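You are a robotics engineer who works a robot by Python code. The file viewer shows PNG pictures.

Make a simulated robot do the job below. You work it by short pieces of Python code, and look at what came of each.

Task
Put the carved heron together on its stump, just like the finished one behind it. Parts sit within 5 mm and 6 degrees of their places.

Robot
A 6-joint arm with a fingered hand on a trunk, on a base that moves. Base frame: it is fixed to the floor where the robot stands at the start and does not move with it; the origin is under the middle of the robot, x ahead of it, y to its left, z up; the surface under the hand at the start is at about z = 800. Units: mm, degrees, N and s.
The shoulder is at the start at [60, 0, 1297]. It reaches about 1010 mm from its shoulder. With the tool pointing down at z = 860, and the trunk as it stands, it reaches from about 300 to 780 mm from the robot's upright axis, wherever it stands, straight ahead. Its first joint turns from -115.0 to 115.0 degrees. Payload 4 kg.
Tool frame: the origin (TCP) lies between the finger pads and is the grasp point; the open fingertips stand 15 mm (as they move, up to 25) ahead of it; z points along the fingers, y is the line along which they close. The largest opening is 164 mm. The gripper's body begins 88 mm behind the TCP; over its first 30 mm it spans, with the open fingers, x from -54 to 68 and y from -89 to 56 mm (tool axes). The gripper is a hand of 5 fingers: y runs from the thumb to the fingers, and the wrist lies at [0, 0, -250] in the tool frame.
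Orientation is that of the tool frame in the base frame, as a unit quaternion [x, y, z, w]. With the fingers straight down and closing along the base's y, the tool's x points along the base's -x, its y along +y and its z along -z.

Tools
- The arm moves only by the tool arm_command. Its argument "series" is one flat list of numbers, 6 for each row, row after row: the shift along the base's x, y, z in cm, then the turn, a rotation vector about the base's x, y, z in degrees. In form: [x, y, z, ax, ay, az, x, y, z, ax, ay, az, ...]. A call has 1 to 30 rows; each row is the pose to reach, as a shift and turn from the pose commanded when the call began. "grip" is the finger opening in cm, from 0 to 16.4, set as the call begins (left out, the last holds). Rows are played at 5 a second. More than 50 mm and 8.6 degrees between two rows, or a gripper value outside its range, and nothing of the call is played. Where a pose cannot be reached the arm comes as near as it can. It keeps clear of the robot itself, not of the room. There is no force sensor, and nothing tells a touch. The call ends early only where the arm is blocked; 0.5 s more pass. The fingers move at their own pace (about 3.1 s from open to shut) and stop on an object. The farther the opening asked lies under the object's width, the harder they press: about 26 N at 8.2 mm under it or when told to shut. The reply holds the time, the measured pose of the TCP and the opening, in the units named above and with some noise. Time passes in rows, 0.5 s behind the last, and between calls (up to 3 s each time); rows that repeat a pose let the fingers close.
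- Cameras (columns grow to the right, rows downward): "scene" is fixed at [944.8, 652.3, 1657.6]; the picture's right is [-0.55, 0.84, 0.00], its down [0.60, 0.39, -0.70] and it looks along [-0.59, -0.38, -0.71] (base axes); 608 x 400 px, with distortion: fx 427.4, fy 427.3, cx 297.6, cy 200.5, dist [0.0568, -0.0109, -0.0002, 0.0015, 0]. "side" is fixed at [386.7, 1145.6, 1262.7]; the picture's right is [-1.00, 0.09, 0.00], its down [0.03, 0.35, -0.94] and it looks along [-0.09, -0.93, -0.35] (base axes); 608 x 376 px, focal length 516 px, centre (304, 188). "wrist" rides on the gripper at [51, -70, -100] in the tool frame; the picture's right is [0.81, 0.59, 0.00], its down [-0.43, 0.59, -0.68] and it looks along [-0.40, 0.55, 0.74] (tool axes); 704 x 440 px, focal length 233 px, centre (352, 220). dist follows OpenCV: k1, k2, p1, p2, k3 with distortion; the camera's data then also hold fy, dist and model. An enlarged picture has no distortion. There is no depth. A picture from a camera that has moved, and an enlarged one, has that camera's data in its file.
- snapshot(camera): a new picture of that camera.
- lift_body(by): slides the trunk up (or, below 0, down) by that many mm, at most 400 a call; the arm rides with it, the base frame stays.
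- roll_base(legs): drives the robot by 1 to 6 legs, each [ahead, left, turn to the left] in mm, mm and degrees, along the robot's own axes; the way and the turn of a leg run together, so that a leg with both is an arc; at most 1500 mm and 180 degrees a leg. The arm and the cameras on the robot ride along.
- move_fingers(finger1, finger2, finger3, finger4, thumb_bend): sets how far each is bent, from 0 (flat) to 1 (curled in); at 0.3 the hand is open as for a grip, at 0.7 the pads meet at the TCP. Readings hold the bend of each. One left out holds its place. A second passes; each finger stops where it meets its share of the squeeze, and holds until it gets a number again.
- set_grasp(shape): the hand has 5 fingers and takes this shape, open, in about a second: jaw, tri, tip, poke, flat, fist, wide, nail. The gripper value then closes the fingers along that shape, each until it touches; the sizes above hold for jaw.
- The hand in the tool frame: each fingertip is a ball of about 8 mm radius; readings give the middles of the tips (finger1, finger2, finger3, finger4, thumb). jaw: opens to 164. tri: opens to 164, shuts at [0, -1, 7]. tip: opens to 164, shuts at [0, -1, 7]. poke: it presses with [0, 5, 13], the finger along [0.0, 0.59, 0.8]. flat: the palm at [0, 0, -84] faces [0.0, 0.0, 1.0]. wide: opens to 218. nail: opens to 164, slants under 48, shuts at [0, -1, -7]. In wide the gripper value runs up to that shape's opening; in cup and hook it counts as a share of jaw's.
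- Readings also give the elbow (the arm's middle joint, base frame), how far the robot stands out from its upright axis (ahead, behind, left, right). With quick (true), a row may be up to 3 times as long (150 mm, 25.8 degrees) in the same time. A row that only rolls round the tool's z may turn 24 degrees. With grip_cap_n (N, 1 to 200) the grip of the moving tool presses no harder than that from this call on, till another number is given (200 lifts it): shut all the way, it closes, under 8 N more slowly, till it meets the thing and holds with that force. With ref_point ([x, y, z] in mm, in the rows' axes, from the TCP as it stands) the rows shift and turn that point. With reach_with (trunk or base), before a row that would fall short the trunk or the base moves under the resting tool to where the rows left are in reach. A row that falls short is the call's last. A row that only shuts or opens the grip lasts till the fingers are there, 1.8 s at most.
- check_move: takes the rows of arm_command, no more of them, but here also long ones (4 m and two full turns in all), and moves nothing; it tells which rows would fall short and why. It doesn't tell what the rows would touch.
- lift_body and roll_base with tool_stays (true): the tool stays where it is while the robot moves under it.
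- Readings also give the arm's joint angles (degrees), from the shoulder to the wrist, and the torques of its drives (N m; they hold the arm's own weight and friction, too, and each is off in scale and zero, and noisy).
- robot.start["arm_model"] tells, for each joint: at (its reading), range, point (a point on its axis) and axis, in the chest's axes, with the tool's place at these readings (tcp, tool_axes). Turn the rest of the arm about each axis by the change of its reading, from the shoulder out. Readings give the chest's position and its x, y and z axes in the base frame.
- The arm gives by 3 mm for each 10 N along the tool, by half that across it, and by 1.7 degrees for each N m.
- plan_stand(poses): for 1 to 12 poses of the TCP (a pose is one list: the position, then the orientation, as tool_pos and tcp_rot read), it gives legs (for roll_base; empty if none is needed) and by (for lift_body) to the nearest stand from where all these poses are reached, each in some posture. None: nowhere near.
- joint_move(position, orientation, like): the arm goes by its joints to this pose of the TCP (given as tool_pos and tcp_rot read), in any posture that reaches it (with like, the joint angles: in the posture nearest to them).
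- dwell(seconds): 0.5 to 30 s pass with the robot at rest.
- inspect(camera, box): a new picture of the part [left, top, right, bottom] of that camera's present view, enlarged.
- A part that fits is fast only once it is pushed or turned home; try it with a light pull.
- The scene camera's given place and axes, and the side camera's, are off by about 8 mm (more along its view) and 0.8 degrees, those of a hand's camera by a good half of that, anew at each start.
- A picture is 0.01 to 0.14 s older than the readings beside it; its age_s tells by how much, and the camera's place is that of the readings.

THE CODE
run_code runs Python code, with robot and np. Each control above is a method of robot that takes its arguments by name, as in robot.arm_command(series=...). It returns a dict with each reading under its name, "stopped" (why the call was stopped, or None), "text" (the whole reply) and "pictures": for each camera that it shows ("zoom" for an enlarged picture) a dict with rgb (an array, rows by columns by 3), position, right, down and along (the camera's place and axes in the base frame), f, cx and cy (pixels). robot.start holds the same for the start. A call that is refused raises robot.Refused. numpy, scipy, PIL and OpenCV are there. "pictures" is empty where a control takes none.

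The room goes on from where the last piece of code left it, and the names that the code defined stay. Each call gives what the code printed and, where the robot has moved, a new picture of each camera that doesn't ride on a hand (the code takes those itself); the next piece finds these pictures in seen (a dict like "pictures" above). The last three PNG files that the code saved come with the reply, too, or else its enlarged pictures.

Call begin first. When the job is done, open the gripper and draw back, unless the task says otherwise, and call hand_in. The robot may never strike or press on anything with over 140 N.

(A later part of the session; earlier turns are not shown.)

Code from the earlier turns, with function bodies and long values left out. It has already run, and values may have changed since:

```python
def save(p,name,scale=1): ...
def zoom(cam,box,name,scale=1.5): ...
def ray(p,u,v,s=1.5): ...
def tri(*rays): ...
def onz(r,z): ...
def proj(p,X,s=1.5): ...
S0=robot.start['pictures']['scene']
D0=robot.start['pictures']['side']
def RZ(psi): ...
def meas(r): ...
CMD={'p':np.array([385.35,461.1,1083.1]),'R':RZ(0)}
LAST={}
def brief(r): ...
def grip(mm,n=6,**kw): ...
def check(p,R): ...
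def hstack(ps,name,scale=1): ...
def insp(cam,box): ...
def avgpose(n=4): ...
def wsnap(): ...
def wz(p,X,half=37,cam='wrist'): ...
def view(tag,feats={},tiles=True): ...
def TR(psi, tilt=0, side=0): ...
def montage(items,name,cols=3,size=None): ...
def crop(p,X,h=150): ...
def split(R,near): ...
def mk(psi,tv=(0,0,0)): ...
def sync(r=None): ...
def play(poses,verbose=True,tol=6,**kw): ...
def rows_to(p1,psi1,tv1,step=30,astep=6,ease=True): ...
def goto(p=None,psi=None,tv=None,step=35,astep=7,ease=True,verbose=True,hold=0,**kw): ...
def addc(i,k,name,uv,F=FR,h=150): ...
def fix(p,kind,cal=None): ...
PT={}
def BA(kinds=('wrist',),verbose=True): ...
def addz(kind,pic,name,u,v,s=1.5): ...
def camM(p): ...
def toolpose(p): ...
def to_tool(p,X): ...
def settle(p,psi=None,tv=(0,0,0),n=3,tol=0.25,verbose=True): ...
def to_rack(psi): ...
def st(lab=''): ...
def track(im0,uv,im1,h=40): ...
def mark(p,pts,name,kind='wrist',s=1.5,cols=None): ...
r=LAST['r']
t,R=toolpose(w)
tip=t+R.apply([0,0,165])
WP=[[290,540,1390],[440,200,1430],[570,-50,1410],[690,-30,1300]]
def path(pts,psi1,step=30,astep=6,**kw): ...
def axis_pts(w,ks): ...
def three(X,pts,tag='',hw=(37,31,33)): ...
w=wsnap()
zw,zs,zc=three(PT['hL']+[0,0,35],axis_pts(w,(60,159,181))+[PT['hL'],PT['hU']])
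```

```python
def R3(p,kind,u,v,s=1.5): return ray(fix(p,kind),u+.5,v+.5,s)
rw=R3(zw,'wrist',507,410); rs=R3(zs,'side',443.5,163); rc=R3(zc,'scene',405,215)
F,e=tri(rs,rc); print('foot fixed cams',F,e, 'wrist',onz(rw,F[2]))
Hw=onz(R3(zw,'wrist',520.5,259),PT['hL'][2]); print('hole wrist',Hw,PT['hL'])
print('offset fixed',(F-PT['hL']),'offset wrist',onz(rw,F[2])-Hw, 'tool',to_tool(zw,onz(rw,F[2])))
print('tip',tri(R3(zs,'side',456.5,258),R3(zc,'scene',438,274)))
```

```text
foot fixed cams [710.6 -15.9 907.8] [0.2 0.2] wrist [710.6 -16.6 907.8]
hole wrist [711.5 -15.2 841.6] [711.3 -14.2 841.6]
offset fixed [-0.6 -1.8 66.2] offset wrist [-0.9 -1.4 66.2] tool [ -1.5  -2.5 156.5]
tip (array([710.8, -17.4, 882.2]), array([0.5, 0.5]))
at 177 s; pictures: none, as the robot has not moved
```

```python
goto(CMD['p']+[0.7,1.8,-36],step=10)
w=wsnap(); zw,zs,zc=three(PT['hL']+[0,0,20],[PT['hL']+[0,0,k] for k in (0,5,30.2)]+[PT['hU']]); print(toolpose(w)[0])
```

```text
t 178.9 pos [ 712.6  -14.1 1030. ] err [ 1.9 -1.7  1. ] roterr [0.13, 0.19, 0.2] w 3.6 stop None
[ 713.2  -14.  1028.5]
at 179 s; pictures: scene, side, a.png, b.png, c.png
```

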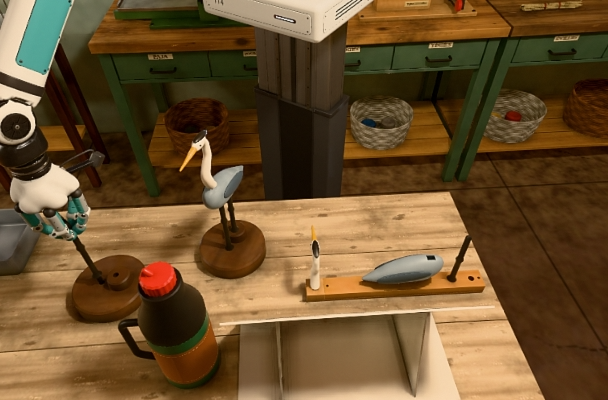

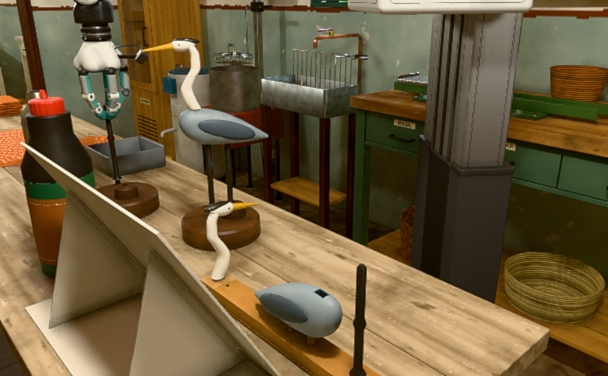

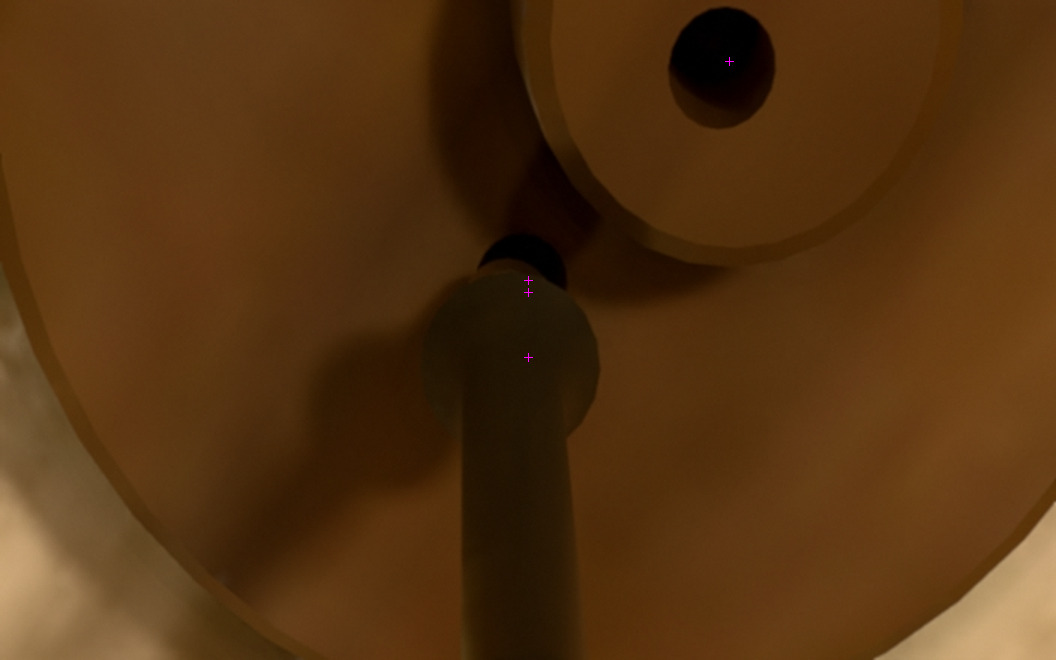

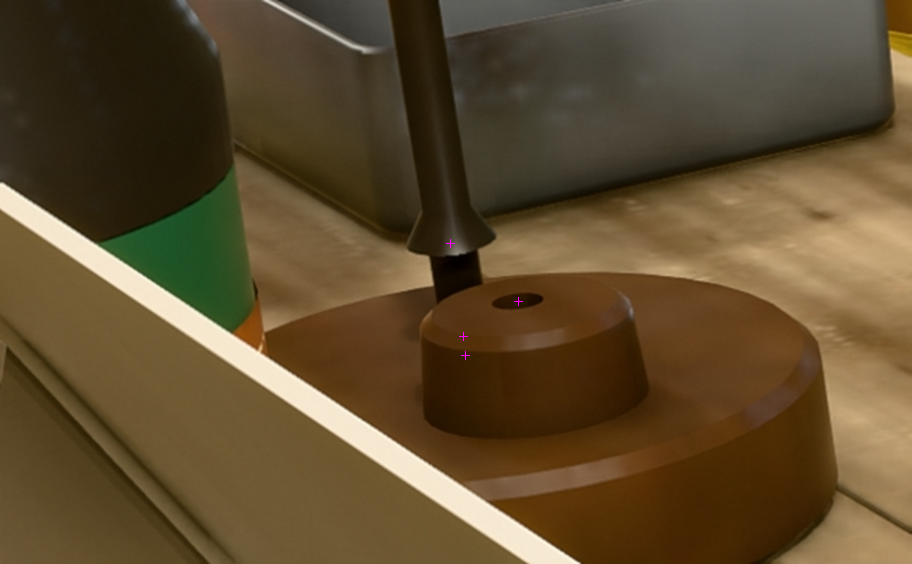

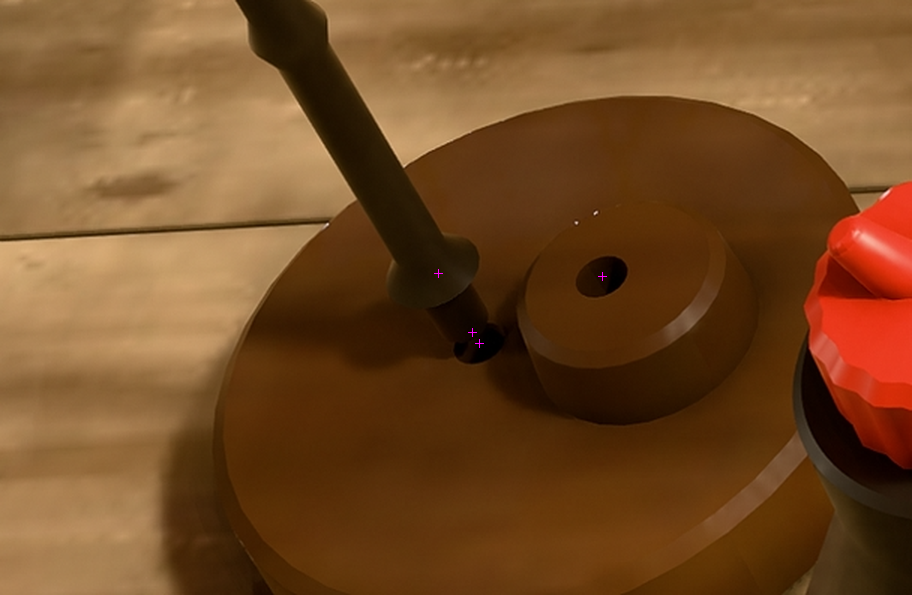

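```python
zf=PT['hL'][2]+30.2
Fw=onz(R3(zw,'wrist',510.5,364),zf); Uw=onz(R3(zw,'wrist',722,68),PT['hU'][2]); off=(Fw-Uw)-(PT['hL']-PT['hU']); print(off)
F,e=tri(R3(zs,'side',451.5,242),R3(zc,'scene',433,271)); print(F-PT['hL'],e)
d=-(off+F-PT['hL'])/2; d[2]=0
goto(CMD['p']+d*1.1,hold=1)
goto(CMD['p']+[0,0,-11],step=2,ease=False)
w=wsnap(); zw,zs,zc=three(PT['hL']+[0,0,20],[PT['hL']+[0,0,k] for k in (0,19.2)]+[PT['hU']]); print(toolpose(w)[0],LAST['r']['joint torques'])
```

```text
[-0.2 -1.3 30.2]
[ 0.1 -1.8 29.9] [0. 0.]
t 179.8 pos [ 712.6  -12.3 1028.9] err [ 1.8 -1.6 -0.1] roterr [0.13, 0.19, 0.2] w 3.6 stop None
t 181.4 pos [ 713.8  -10.1 1017.7] err [ 3.   0.6 -0.3] roterr [0.13, 0.19, 0.2] w 3.6 stop None
[ 713.3  -11.5 1019.5] [-0.95, -28.98, -1.94, -10.13, 0.14, -0.2, -0.59]
at 181 s; pictures: scene, side, a.png, b.png, c.png
```

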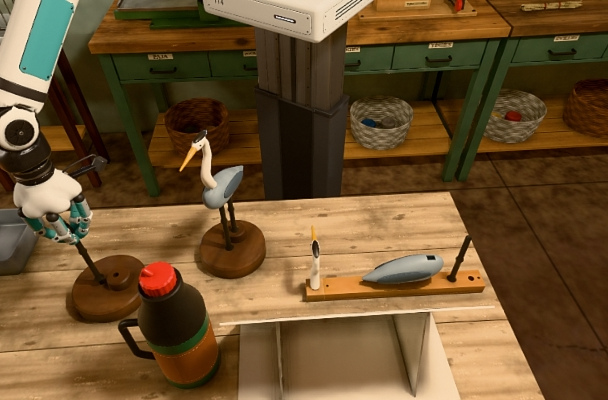

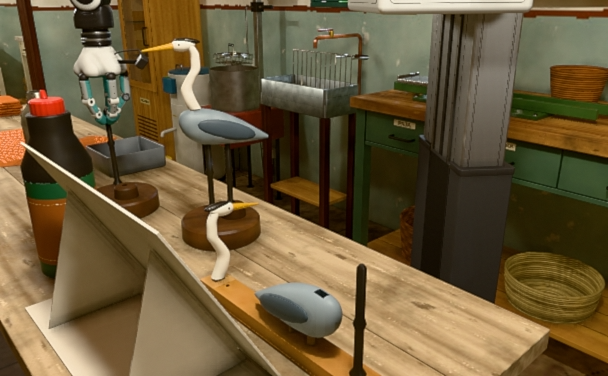

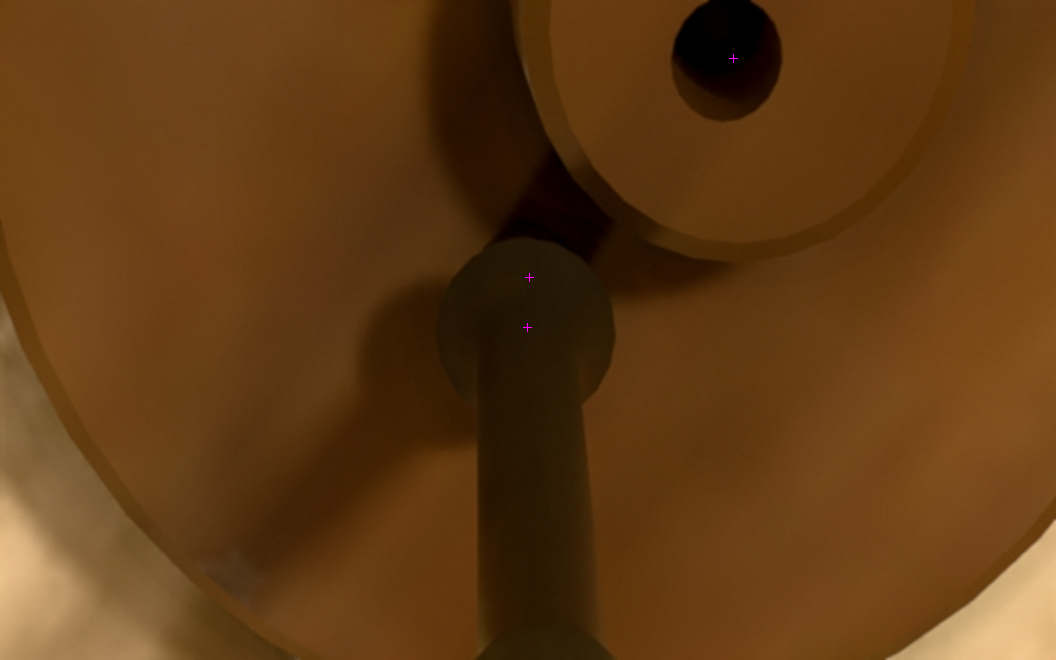

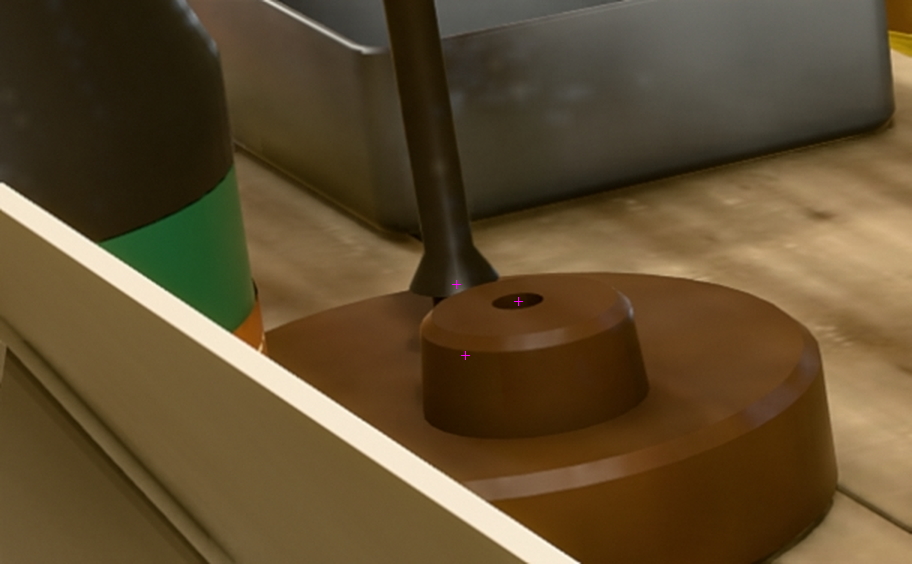

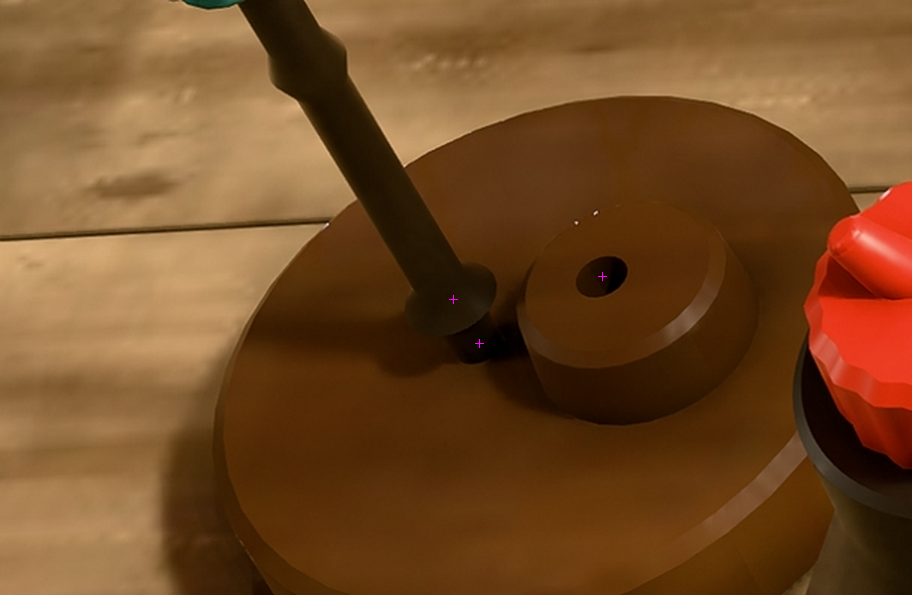

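```python
def tq(n=3):
    T=[robot.dwell(seconds=0.5)['joint torques'] for i in range(n)]; return np.mean(T,0)
def down(dz,dxy=(0,0),step=2):
    r=goto(CMD['p']+[dxy[0],dxy[1],-dz],step=step,ease=False,verbose=False); p,R=meas(r)
    print('cmd z %.1f'%CMD['p'][2],'pos',p,'err',p-CMD['p'],'tq',r['joint torques'],'w',r['gripper_width'],'tipz',[f[2] for f in r['fingertips']]); return r
down(5,(-1.2,-2)); down(5); down(5); down(3); down(3)
w=wsnap(); zw,zs,zc=three(PT['hL']+[0,0,20],[PT['hL']+[0,0,k] for k in (0,)]+[PT['hU']])
```

```text
cmd z 1013.0 pos [ 711.4  -12.8 1012.8] err [ 1.8 -0.1 -0.2] tq [-0.57, -28.61, -2.3, -9.94, 0.22, -0.27, -0.55] w 3.6 tipz [7.2, 6.9, 7.1, 6.6, 6.4]
cmd z 1008.0 pos [ 711.   -13.4 1006.6] err [ 1.4 -0.7 -1.4] tq [-0.11, -28.46, -2.32, -9.16, 0.21, -0.04, -0.43] w 3.6 tipz [7.2, 6.9, 7.1, 6.6, 6.4]
cmd z 1003.0 pos [ 710.3  -12.9 1003.9] err [ 0.7 -0.2  0.9] tq [-0.1, -29.28, -1.42, -9.59, 0.24, -0.22, -0.52] w 3.6 tipz [7.2, 6.9, 7.1, 6.6, 6.4]
cmd z 1000.0 pos [ 710.3  -12.4 1001. ] err [0.7 0.3 1. ] tq [-0.53, -29.33, -1.69, -9.67, 0.29, -0.25, -0.56] w 3.6 tipz [7.2, 6.9, 7.1, 6.6, 6.4]
cmd z 997.0 pos [ 711.8  -12.7 1000. ] err [2.2 0.  3. ] tq [0.76, -23.73, -1.96, -7.35, 0.23, -0.36, -0.62] w 3.4 tipz [7.2, 6.9, 7.1, 6.6, 6.4]
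at 186 s; pictures: scene, side, a.png, b.png, c.png
```

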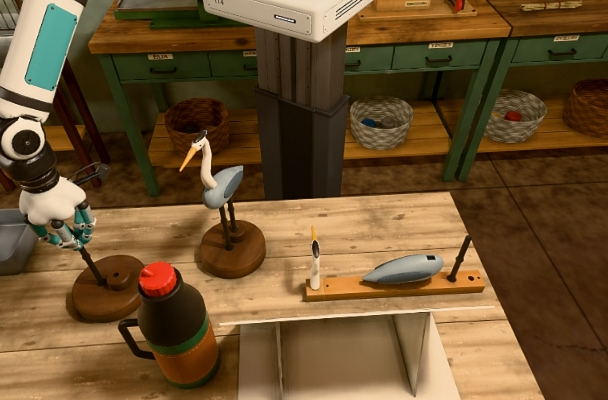

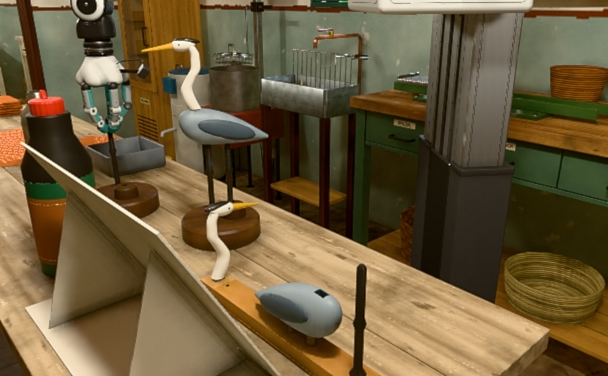

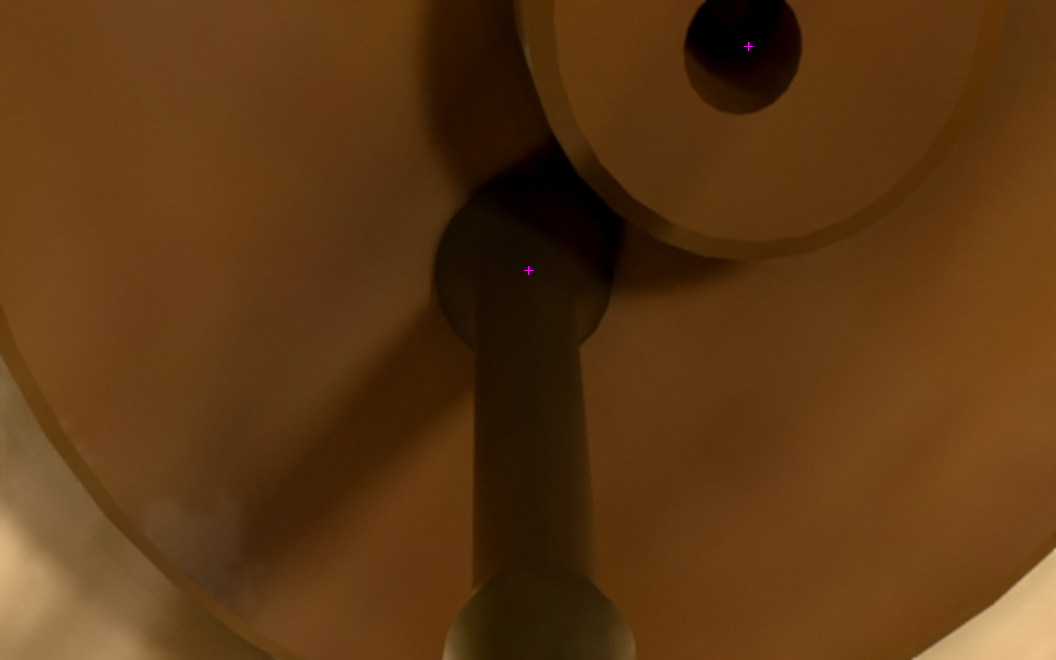

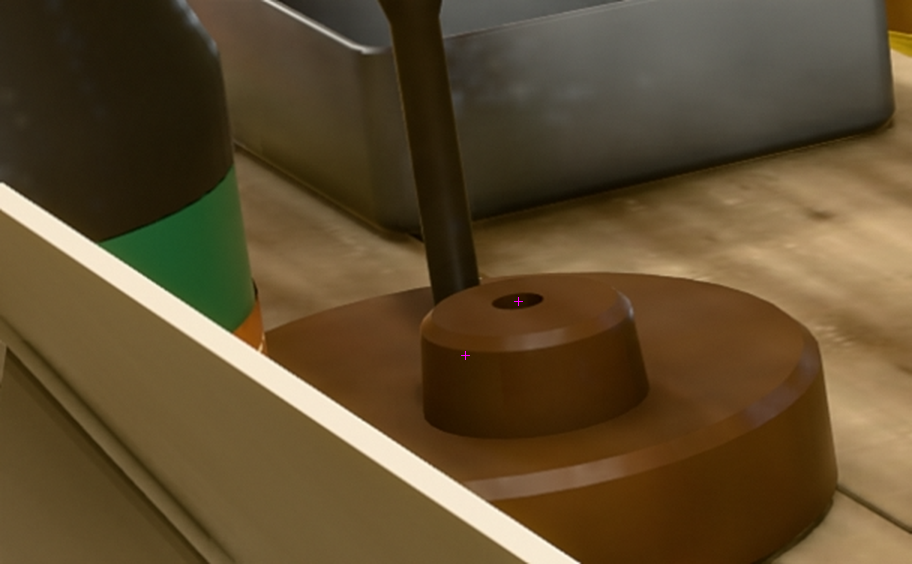

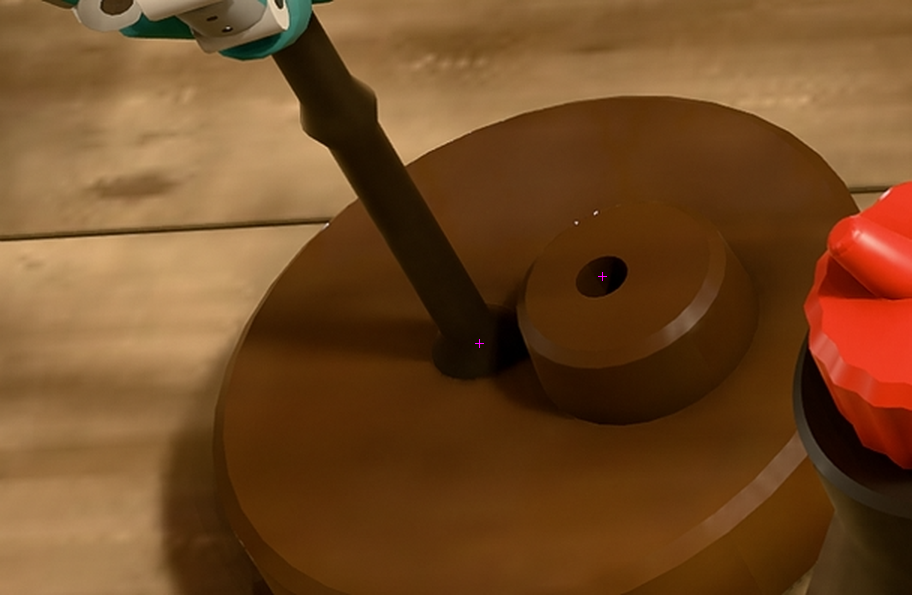

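```python
down(3); 
zc0=wz(fix(S0,'scene'),PT['hL']+[0,0,20],33,'scene')
down(-6); down(-2); down(-2)
zc1=wz(fix(S0,'scene'),PT['hL']+[0,0,20],33,'scene')
print(track(zc0['rgb'],(226,72),zc1['rgb'],30))
hstack([zc0,zc1],'a.png',1.25)
```

```text
cmd z 994.0 pos [712.2 -12.7 999.9] err [2.6 0.  5.9] tq [0.42, -20.37, -2.09, -5.16, 0.28, -0.12, -0.61] w 3.6 tipz [7.2, 6.9, 7.1, 6.6, 6.4]
cmd z 1000.0 pos [ 711.2  -13.6 1000.3] err [ 1.6 -0.9  0.3] tq [-0.44, -28.92, -1.54, -8.52, 0.19, -0.19, -0.59] w 3.6 tipz [6.8, 6.9, 7.1, 6.6, 6.4]
cmd z 1002.0 pos [ 711.4  -12.1 1002.3] err [1.8 0.6 0.3] tq [0.17, -28.55, -1.44, -9.82, 0.17, 0.09, -0.38] w 3.6 tipz [6.8, 6.9, 7.1, 6.6, 6.4]
cmd z 1004.0 pos [ 711.2  -12.6 1004.9] err [1.6 0.1 0.9] tq [-0.36, -28.77, -1.84, -10.19, 0.27, -0.04, -0.58] w 3.6 tipz [6.8, 6.9, 7.1, 6.6, 6.4]
(array([224.3,  61.5]), np.float32(0.9906047))
at 188 s; pictures: scene, side, a.png
```

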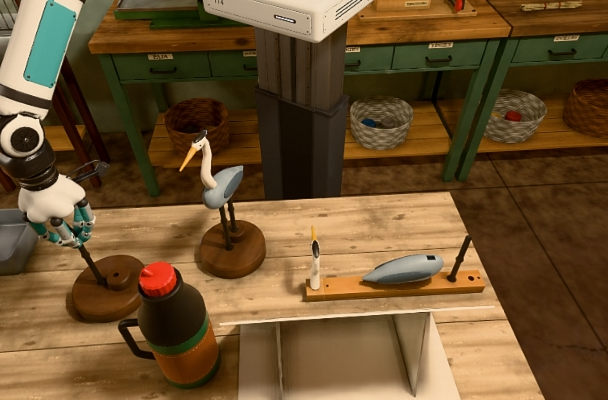

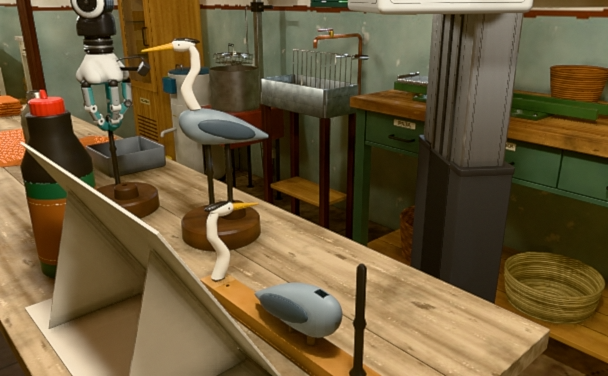

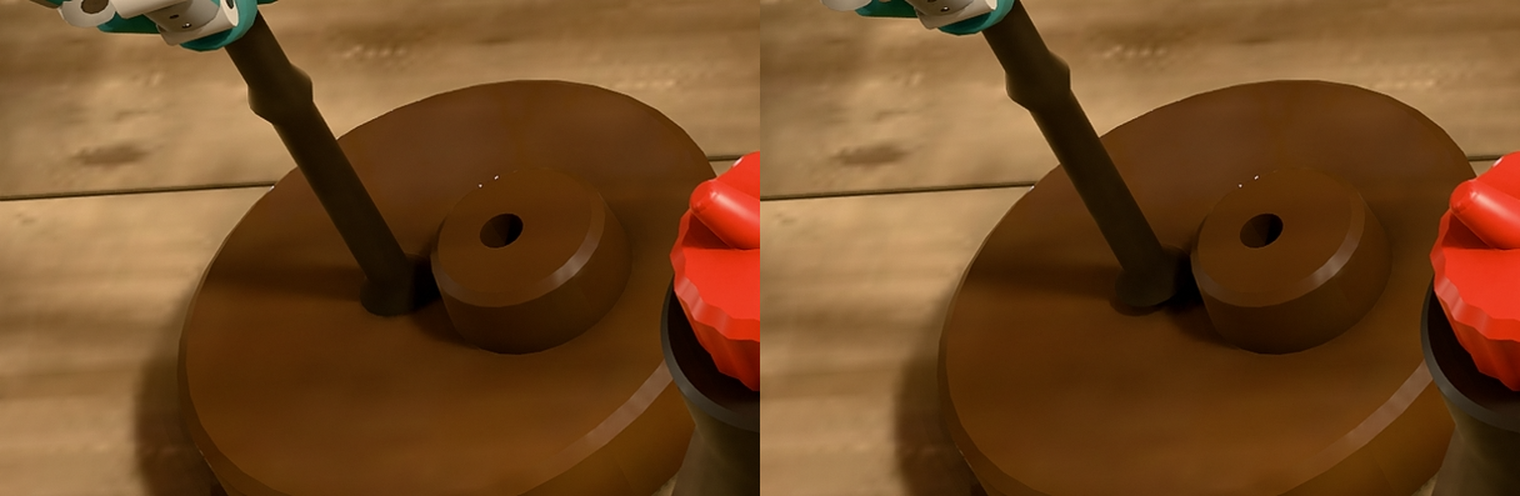

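```python
down(7,(-0.3,-0.8)); down(-2)
r=grip(28,8)
goto(CMD['p']+[0,0,50],step=10)
goto(CMD['p']+[0,0,30])
T=PT['hL']+[0,0,176]
w=wsnap(); zw,zs,zc=three(T,[T],hw=(37,31,33))
```

```text
cmd z 997.0 pos [710.3 -13.9 999.9] err [ 1.  -0.4  2.9] tq [0.3, -25.16, -1.8, -7.79, 0.25, -0.33, -0.57] w 3.6 tipz [6.8, 6.9, 7.1, 6.6, 6.4]
cmd z 999.0 pos [710.3 -13.9 999.9] err [ 1.  -0.4  0.9] tq [-0.36, -28.41, -1.88, -8.61, 0.11, -0.1, -0.58] w 3.6 tipz [7.8, 6.9, 7.1, 6.6, 6.4]
t 192.3 pos [710.3 -14.  999.8] err [ 1.  -0.5  0.8] roterr [0.23, 0.12, 0.27] w 29.5 stop None
t 194.2 pos [ 710.1  -14.3 1048.6] err [ 0.8 -0.8 -0.4] roterr [0.23, 0.12, 0.27] w 29.5 stop None
t 195.0 pos [ 710.2  -12.9 1078.7] err [ 0.9  0.6 -0.3] roterr [0.23, 0.12, 0.27] w 29.5 stop None
at 195 s; pictures: scene, side, a.png, b.png, c.png
```

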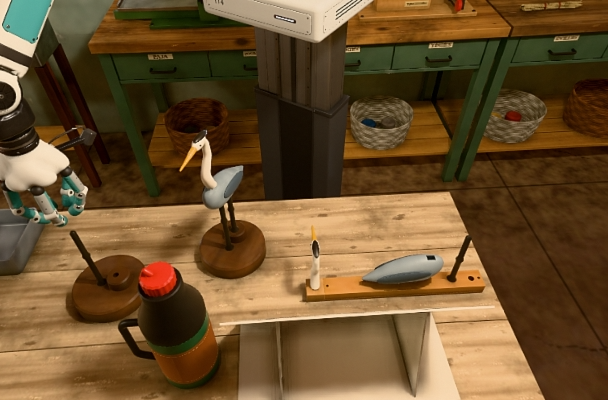

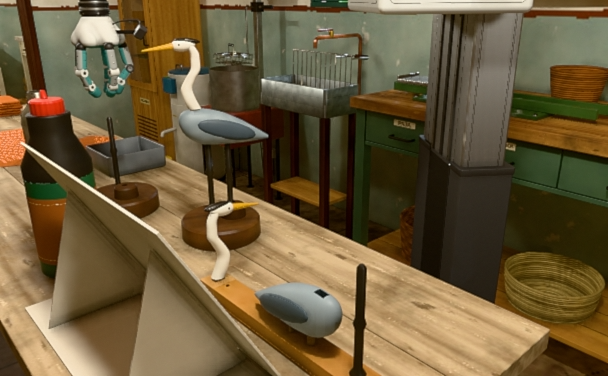

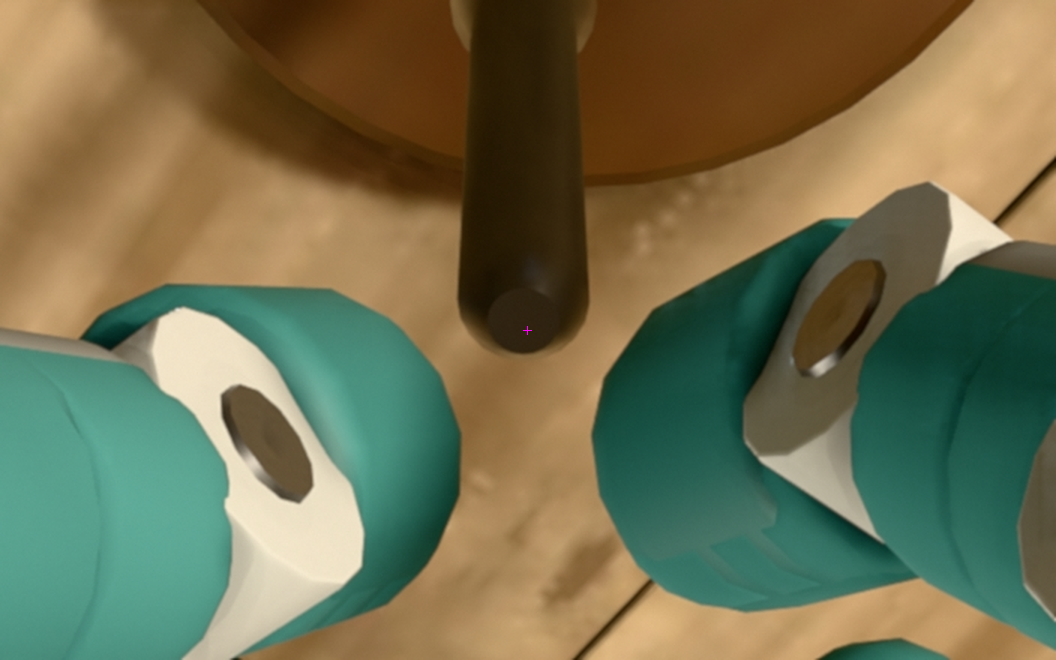

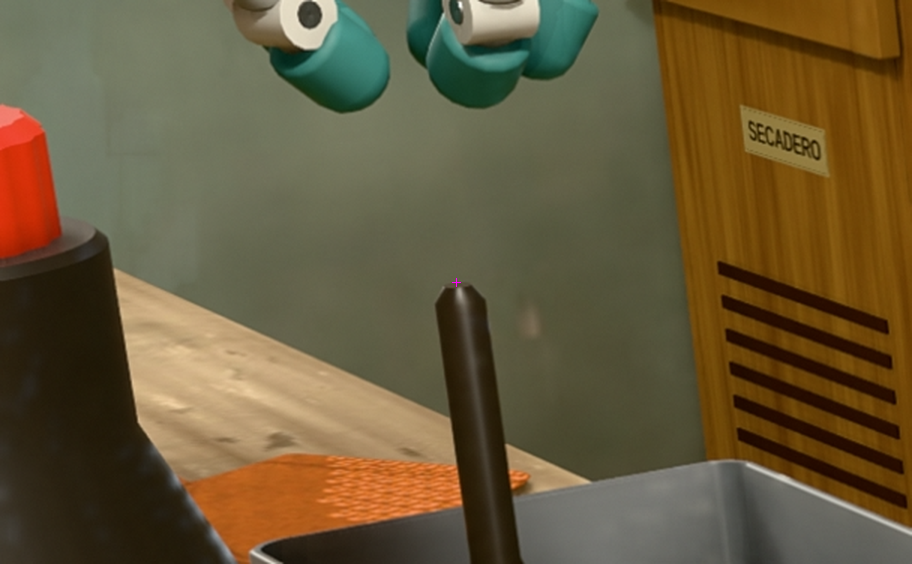

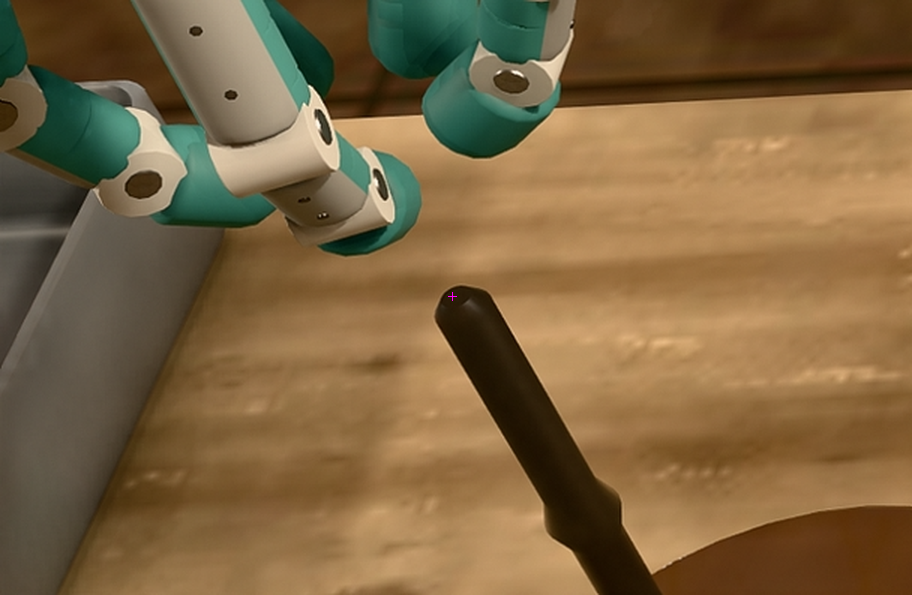

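```python
goto([700,-20,1200],step=30,verbose=False)
path(WP[::-1]+[[274,642,1150]],0.6)
goto([274.0,642.0,1020],step=25)
goto([274.0,642.0,971],step=12)
w=insp('wrist',[232,110,472,260]); t,R=toolpose(w)
mark(w,[t+R.apply([0,0,k]) for k in (-11,7,66,140)],'a.png')
hstack([insp('side',[310,220,410,376]),insp('scene',[420,190,510,295])],'b.png'); print(t)
```

```text
t 206.8 pos [ 274.7  643.2 1150.1] err [0.7 1.2 0.1] roterr [0.11, 0.34, -0.03] w 29.5 stop None
t 208.8 pos [ 275.3  643.8 1021. ] err [1.3 1.8 1. ] roterr [0.11, 0.34, -0.03] w 29.5 stop None
t 210.6 pos [274.5 643.1 973.3] err [0.5 1.1 2.3] roterr [0.23, 0.34, -0.03] w 29.5 stop None
[274.8 642.8 972. ]
at 211 s; pictures: scene, side, a.png, b.png
```

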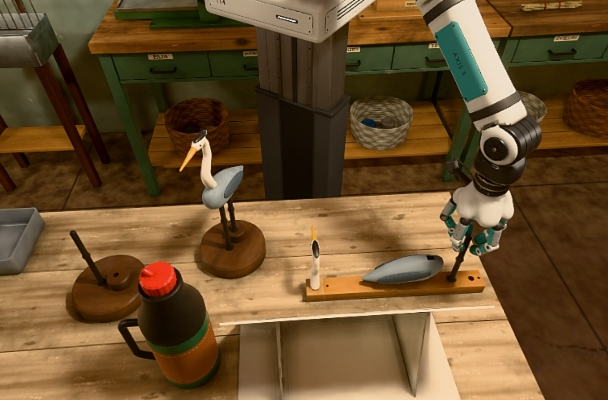

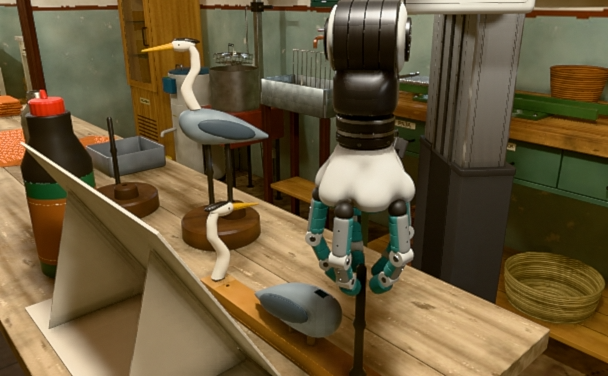

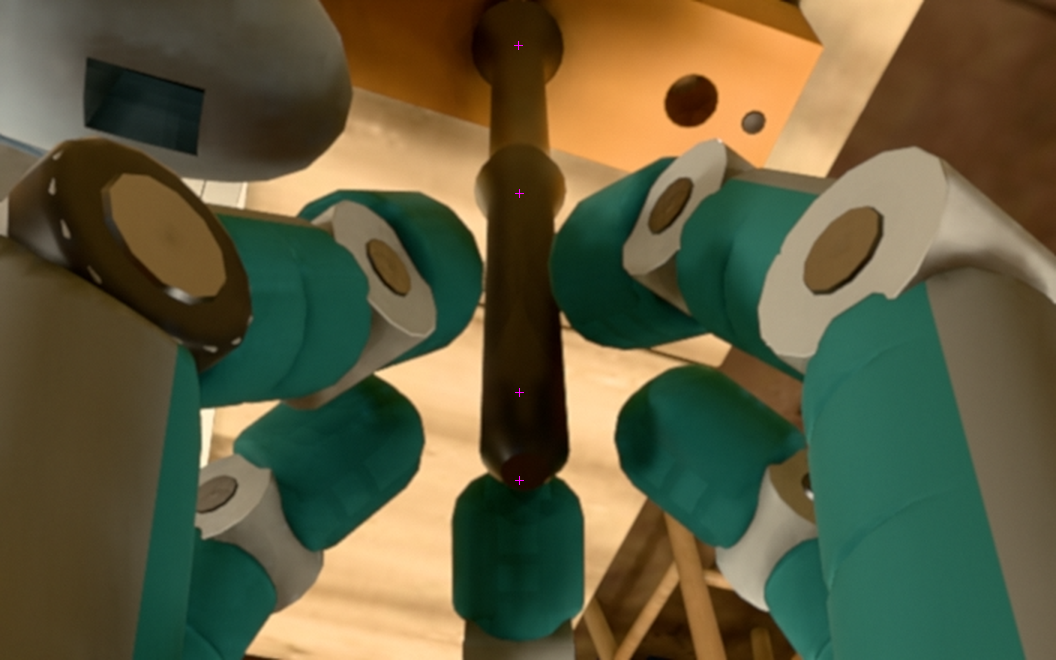

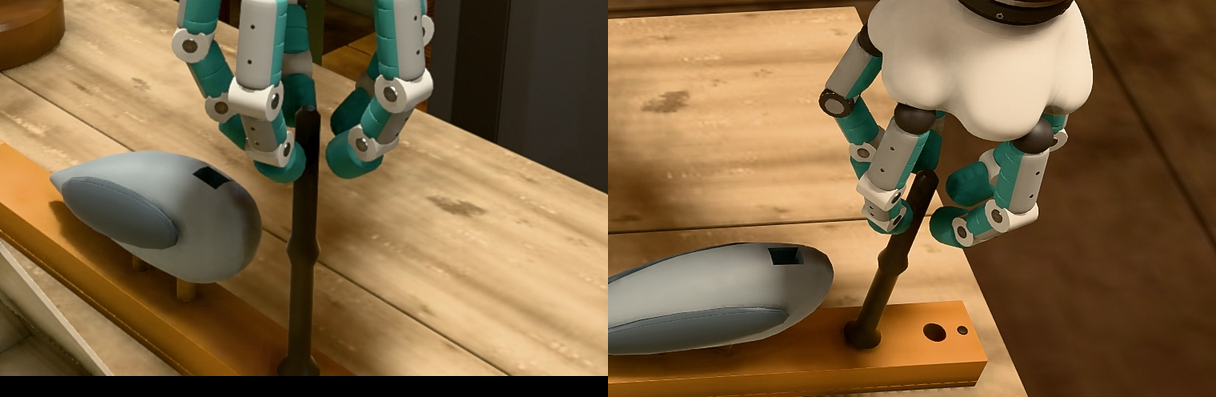

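```python
goto(CMD['p']+[0,0,-2])
r=grip(0,10,grip_cap_n=20); print(r['fingertips']); zgrasp=CMD['p'][2]
goto(CMD['p']+[0,0,30],step=5,ease=False)
goto(CMD['p']+[0,0,70],step=15)
w=insp('wrist',[232,90,472,240]); t,R=toolpose(w)
mark(w,[t+R.apply([0,0,k]) for k in (-12,7,65,137)],'a.png')
hstack([insp('side',[310,170,410,376]),insp('scene',[420,150,510,295])],'b.png'); print(t)
```

```text
t 211.0 pos [274.8 642.4 969.2] err [0.8 0.4 0.2] roterr [0.11, 0.34, -0.03] w 29.5 stop None
t 214.4 pos [274.4 642.1 969. ] err [0.4 0.1 0. ] roterr [0.23, 0.34, -0.03] w 7.1 stop None
[[9.8, -3.0, 5.4], [6.7, 9.7, 5.9], [-6.4, 8.9, 5.9], [-9.2, -2.9, 5.9], [0.7, -9.4, 5.7]]
t 216.1 pos [274.  642.4 999.2] err [0.  0.4 0.2] roterr [0.23, 0.34, -0.03] w 7.2 stop None
t 218.0 pos [ 273.2  643.6 1068.7] err [-0.8  1.6 -0.3] roterr [0.23, 0.34, -0.03] w 7.2 stop None
[ 275.4  644.  1068.5]
at 218 s; pictures: scene, side, a.png, b.png
```

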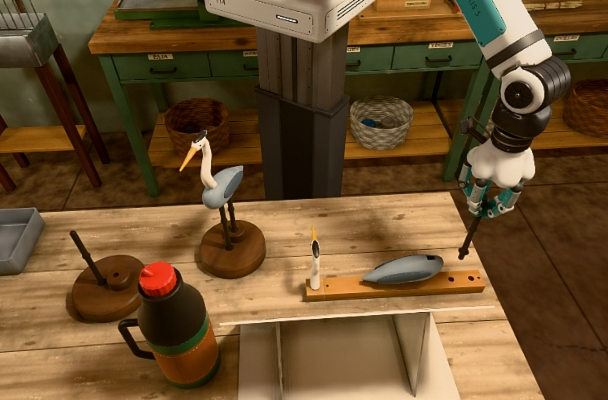

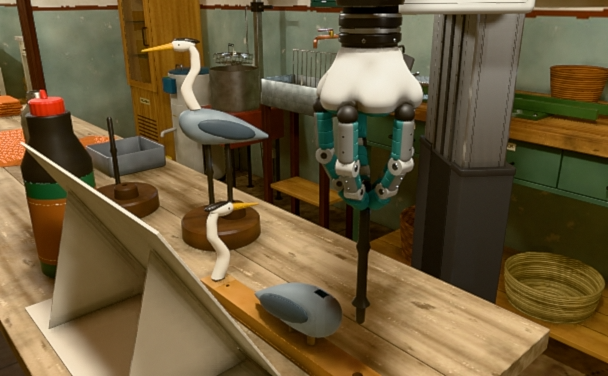

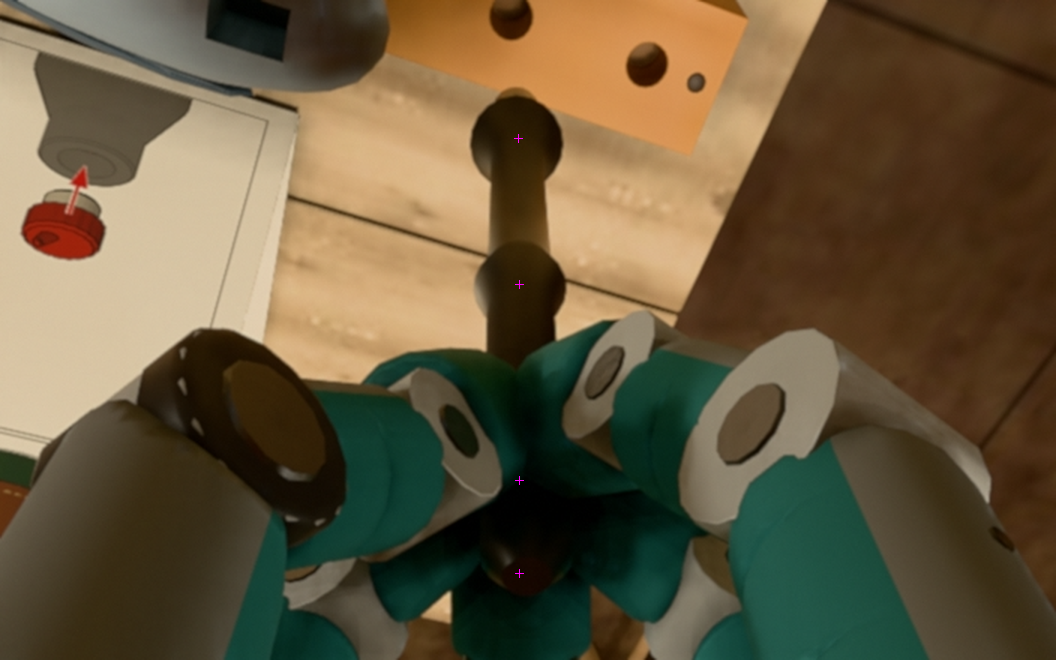

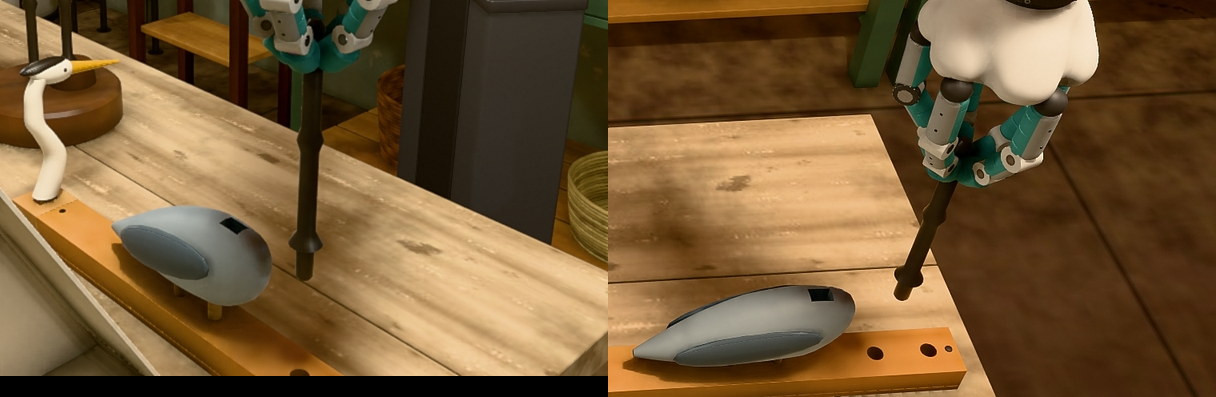

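```python
goto([274,642,1230],step=30,verbose=False)
path(WP+[[687,15.8,1230]],-71)
goto([687,15.8,1053],step=20)
w=wsnap(); zw,zs,zc=three(PT['hU']+[0,0,30],[PT['hU']+[0,0,k] for k in (0,25,50)]); print(toolpose(w)[0])
```

```text
t 229.6 pos [ 688.1   16.  1229.7] err [ 1.1  0.2 -0.3] roterr [0.13, 0.19, 0.22] w 6.4 stop None
t 232.9 pos [ 686.3   16.7 1053.7] err [-0.7  0.9  0.7] roterr [0.13, 0.19, 0.38] w 7.2 stop None
[ 688.5   16.9 1054.6]
at 233 s; pictures: scene, side, a.png, b.png, c.png
```

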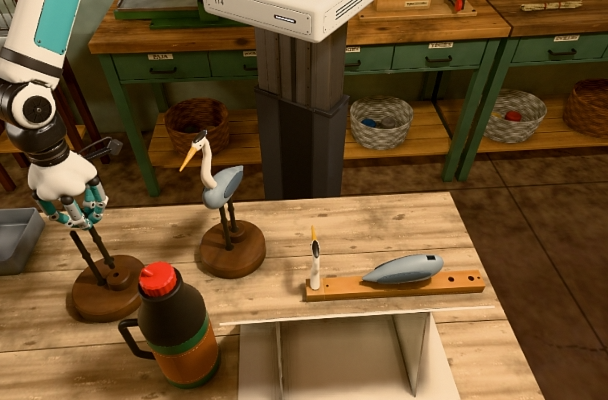

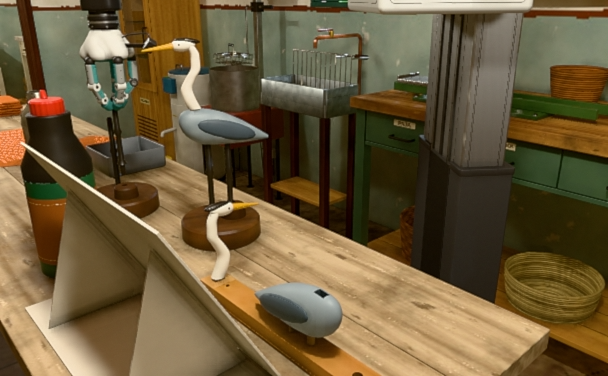

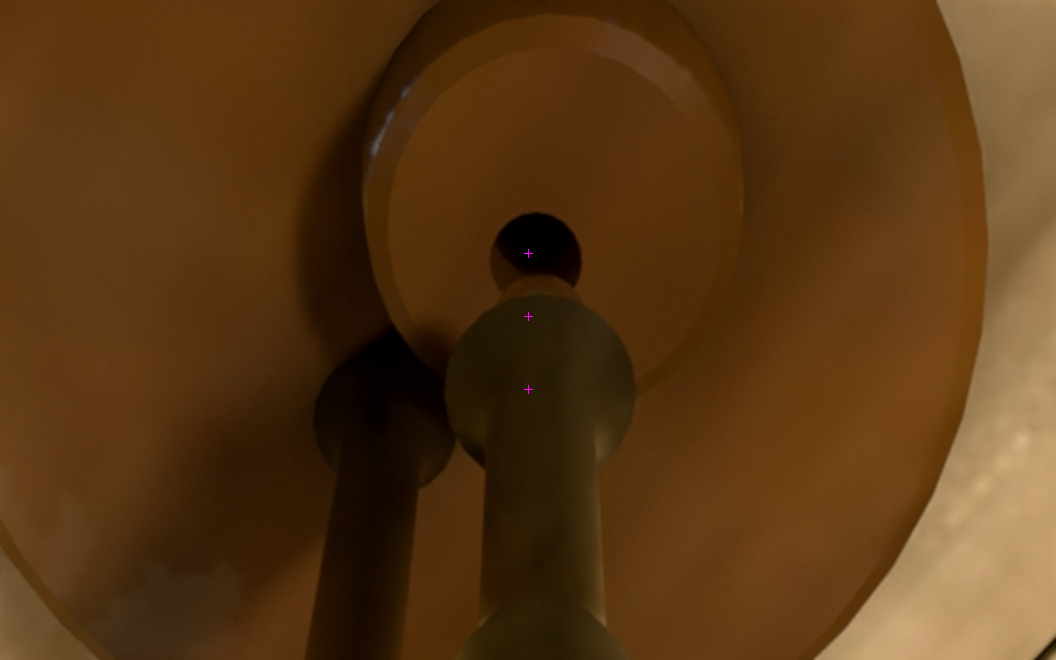

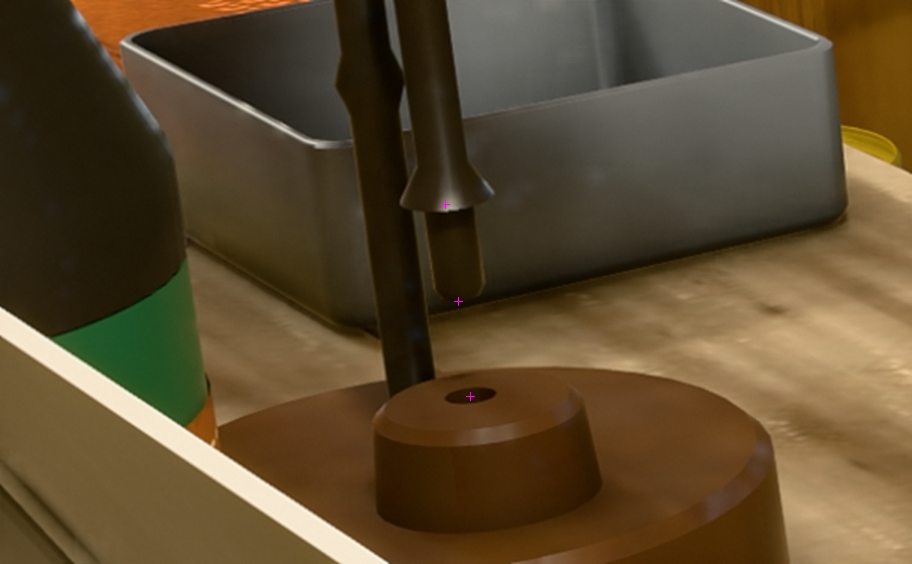

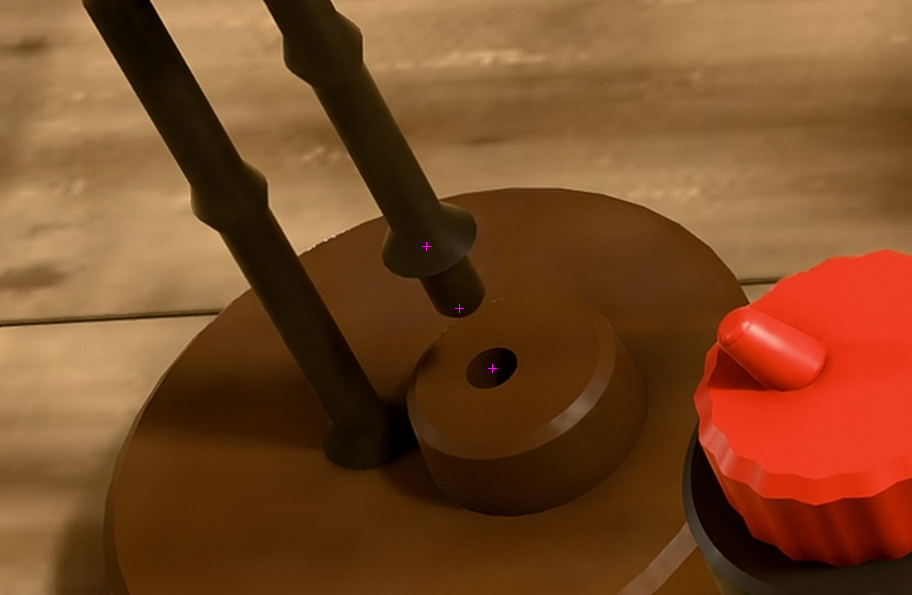

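```python
F,e=tri(R3(zs,'side',447.5,198),R3(zc,'scene',429.5,240)); print(F-PT['hU'],e)
Fw=onz(R3(zw,'wrist',540,392),F[2]); Uw=onz(R3(zw,'wrist',535.5,261),PT['hU'][2]); off=Fw-Uw; print(off)
d=-(off+F-PT['hU'])/2
goto(CMD['p']+[d[0],d[1],-22],step=8)
zc=wz(fix(S0,'scene'),PT['hU']+[0,0,20],33,'scene'); zs=wz(fix(D0,'side'),PT['hU']+[0,0,20],31,'side'); zw=wz(fix(wsnap(),'wrist'),PT['hU']+[0,0,20])
pts=[PT['hU']+[0,0,k] for k in (0,F[2]-PT['hU'][2]-22)]
mark(zw,pts,'a.png');mark(zs,pts,'b.png','side');mark(zc,pts,'c.png','scene');
```

```text
[-1.   1.  51.9] [0. 0.]
[-1.2  0.8 51.9]
t 234.4 pos [ 689.1   15.2 1030.4] err [ 1.   0.3 -0.6] roterr [0.13, 0.19, 0.38] w 7.5 stop None
at 234 s; pictures: scene, side, a.png, b.png, c.png
```

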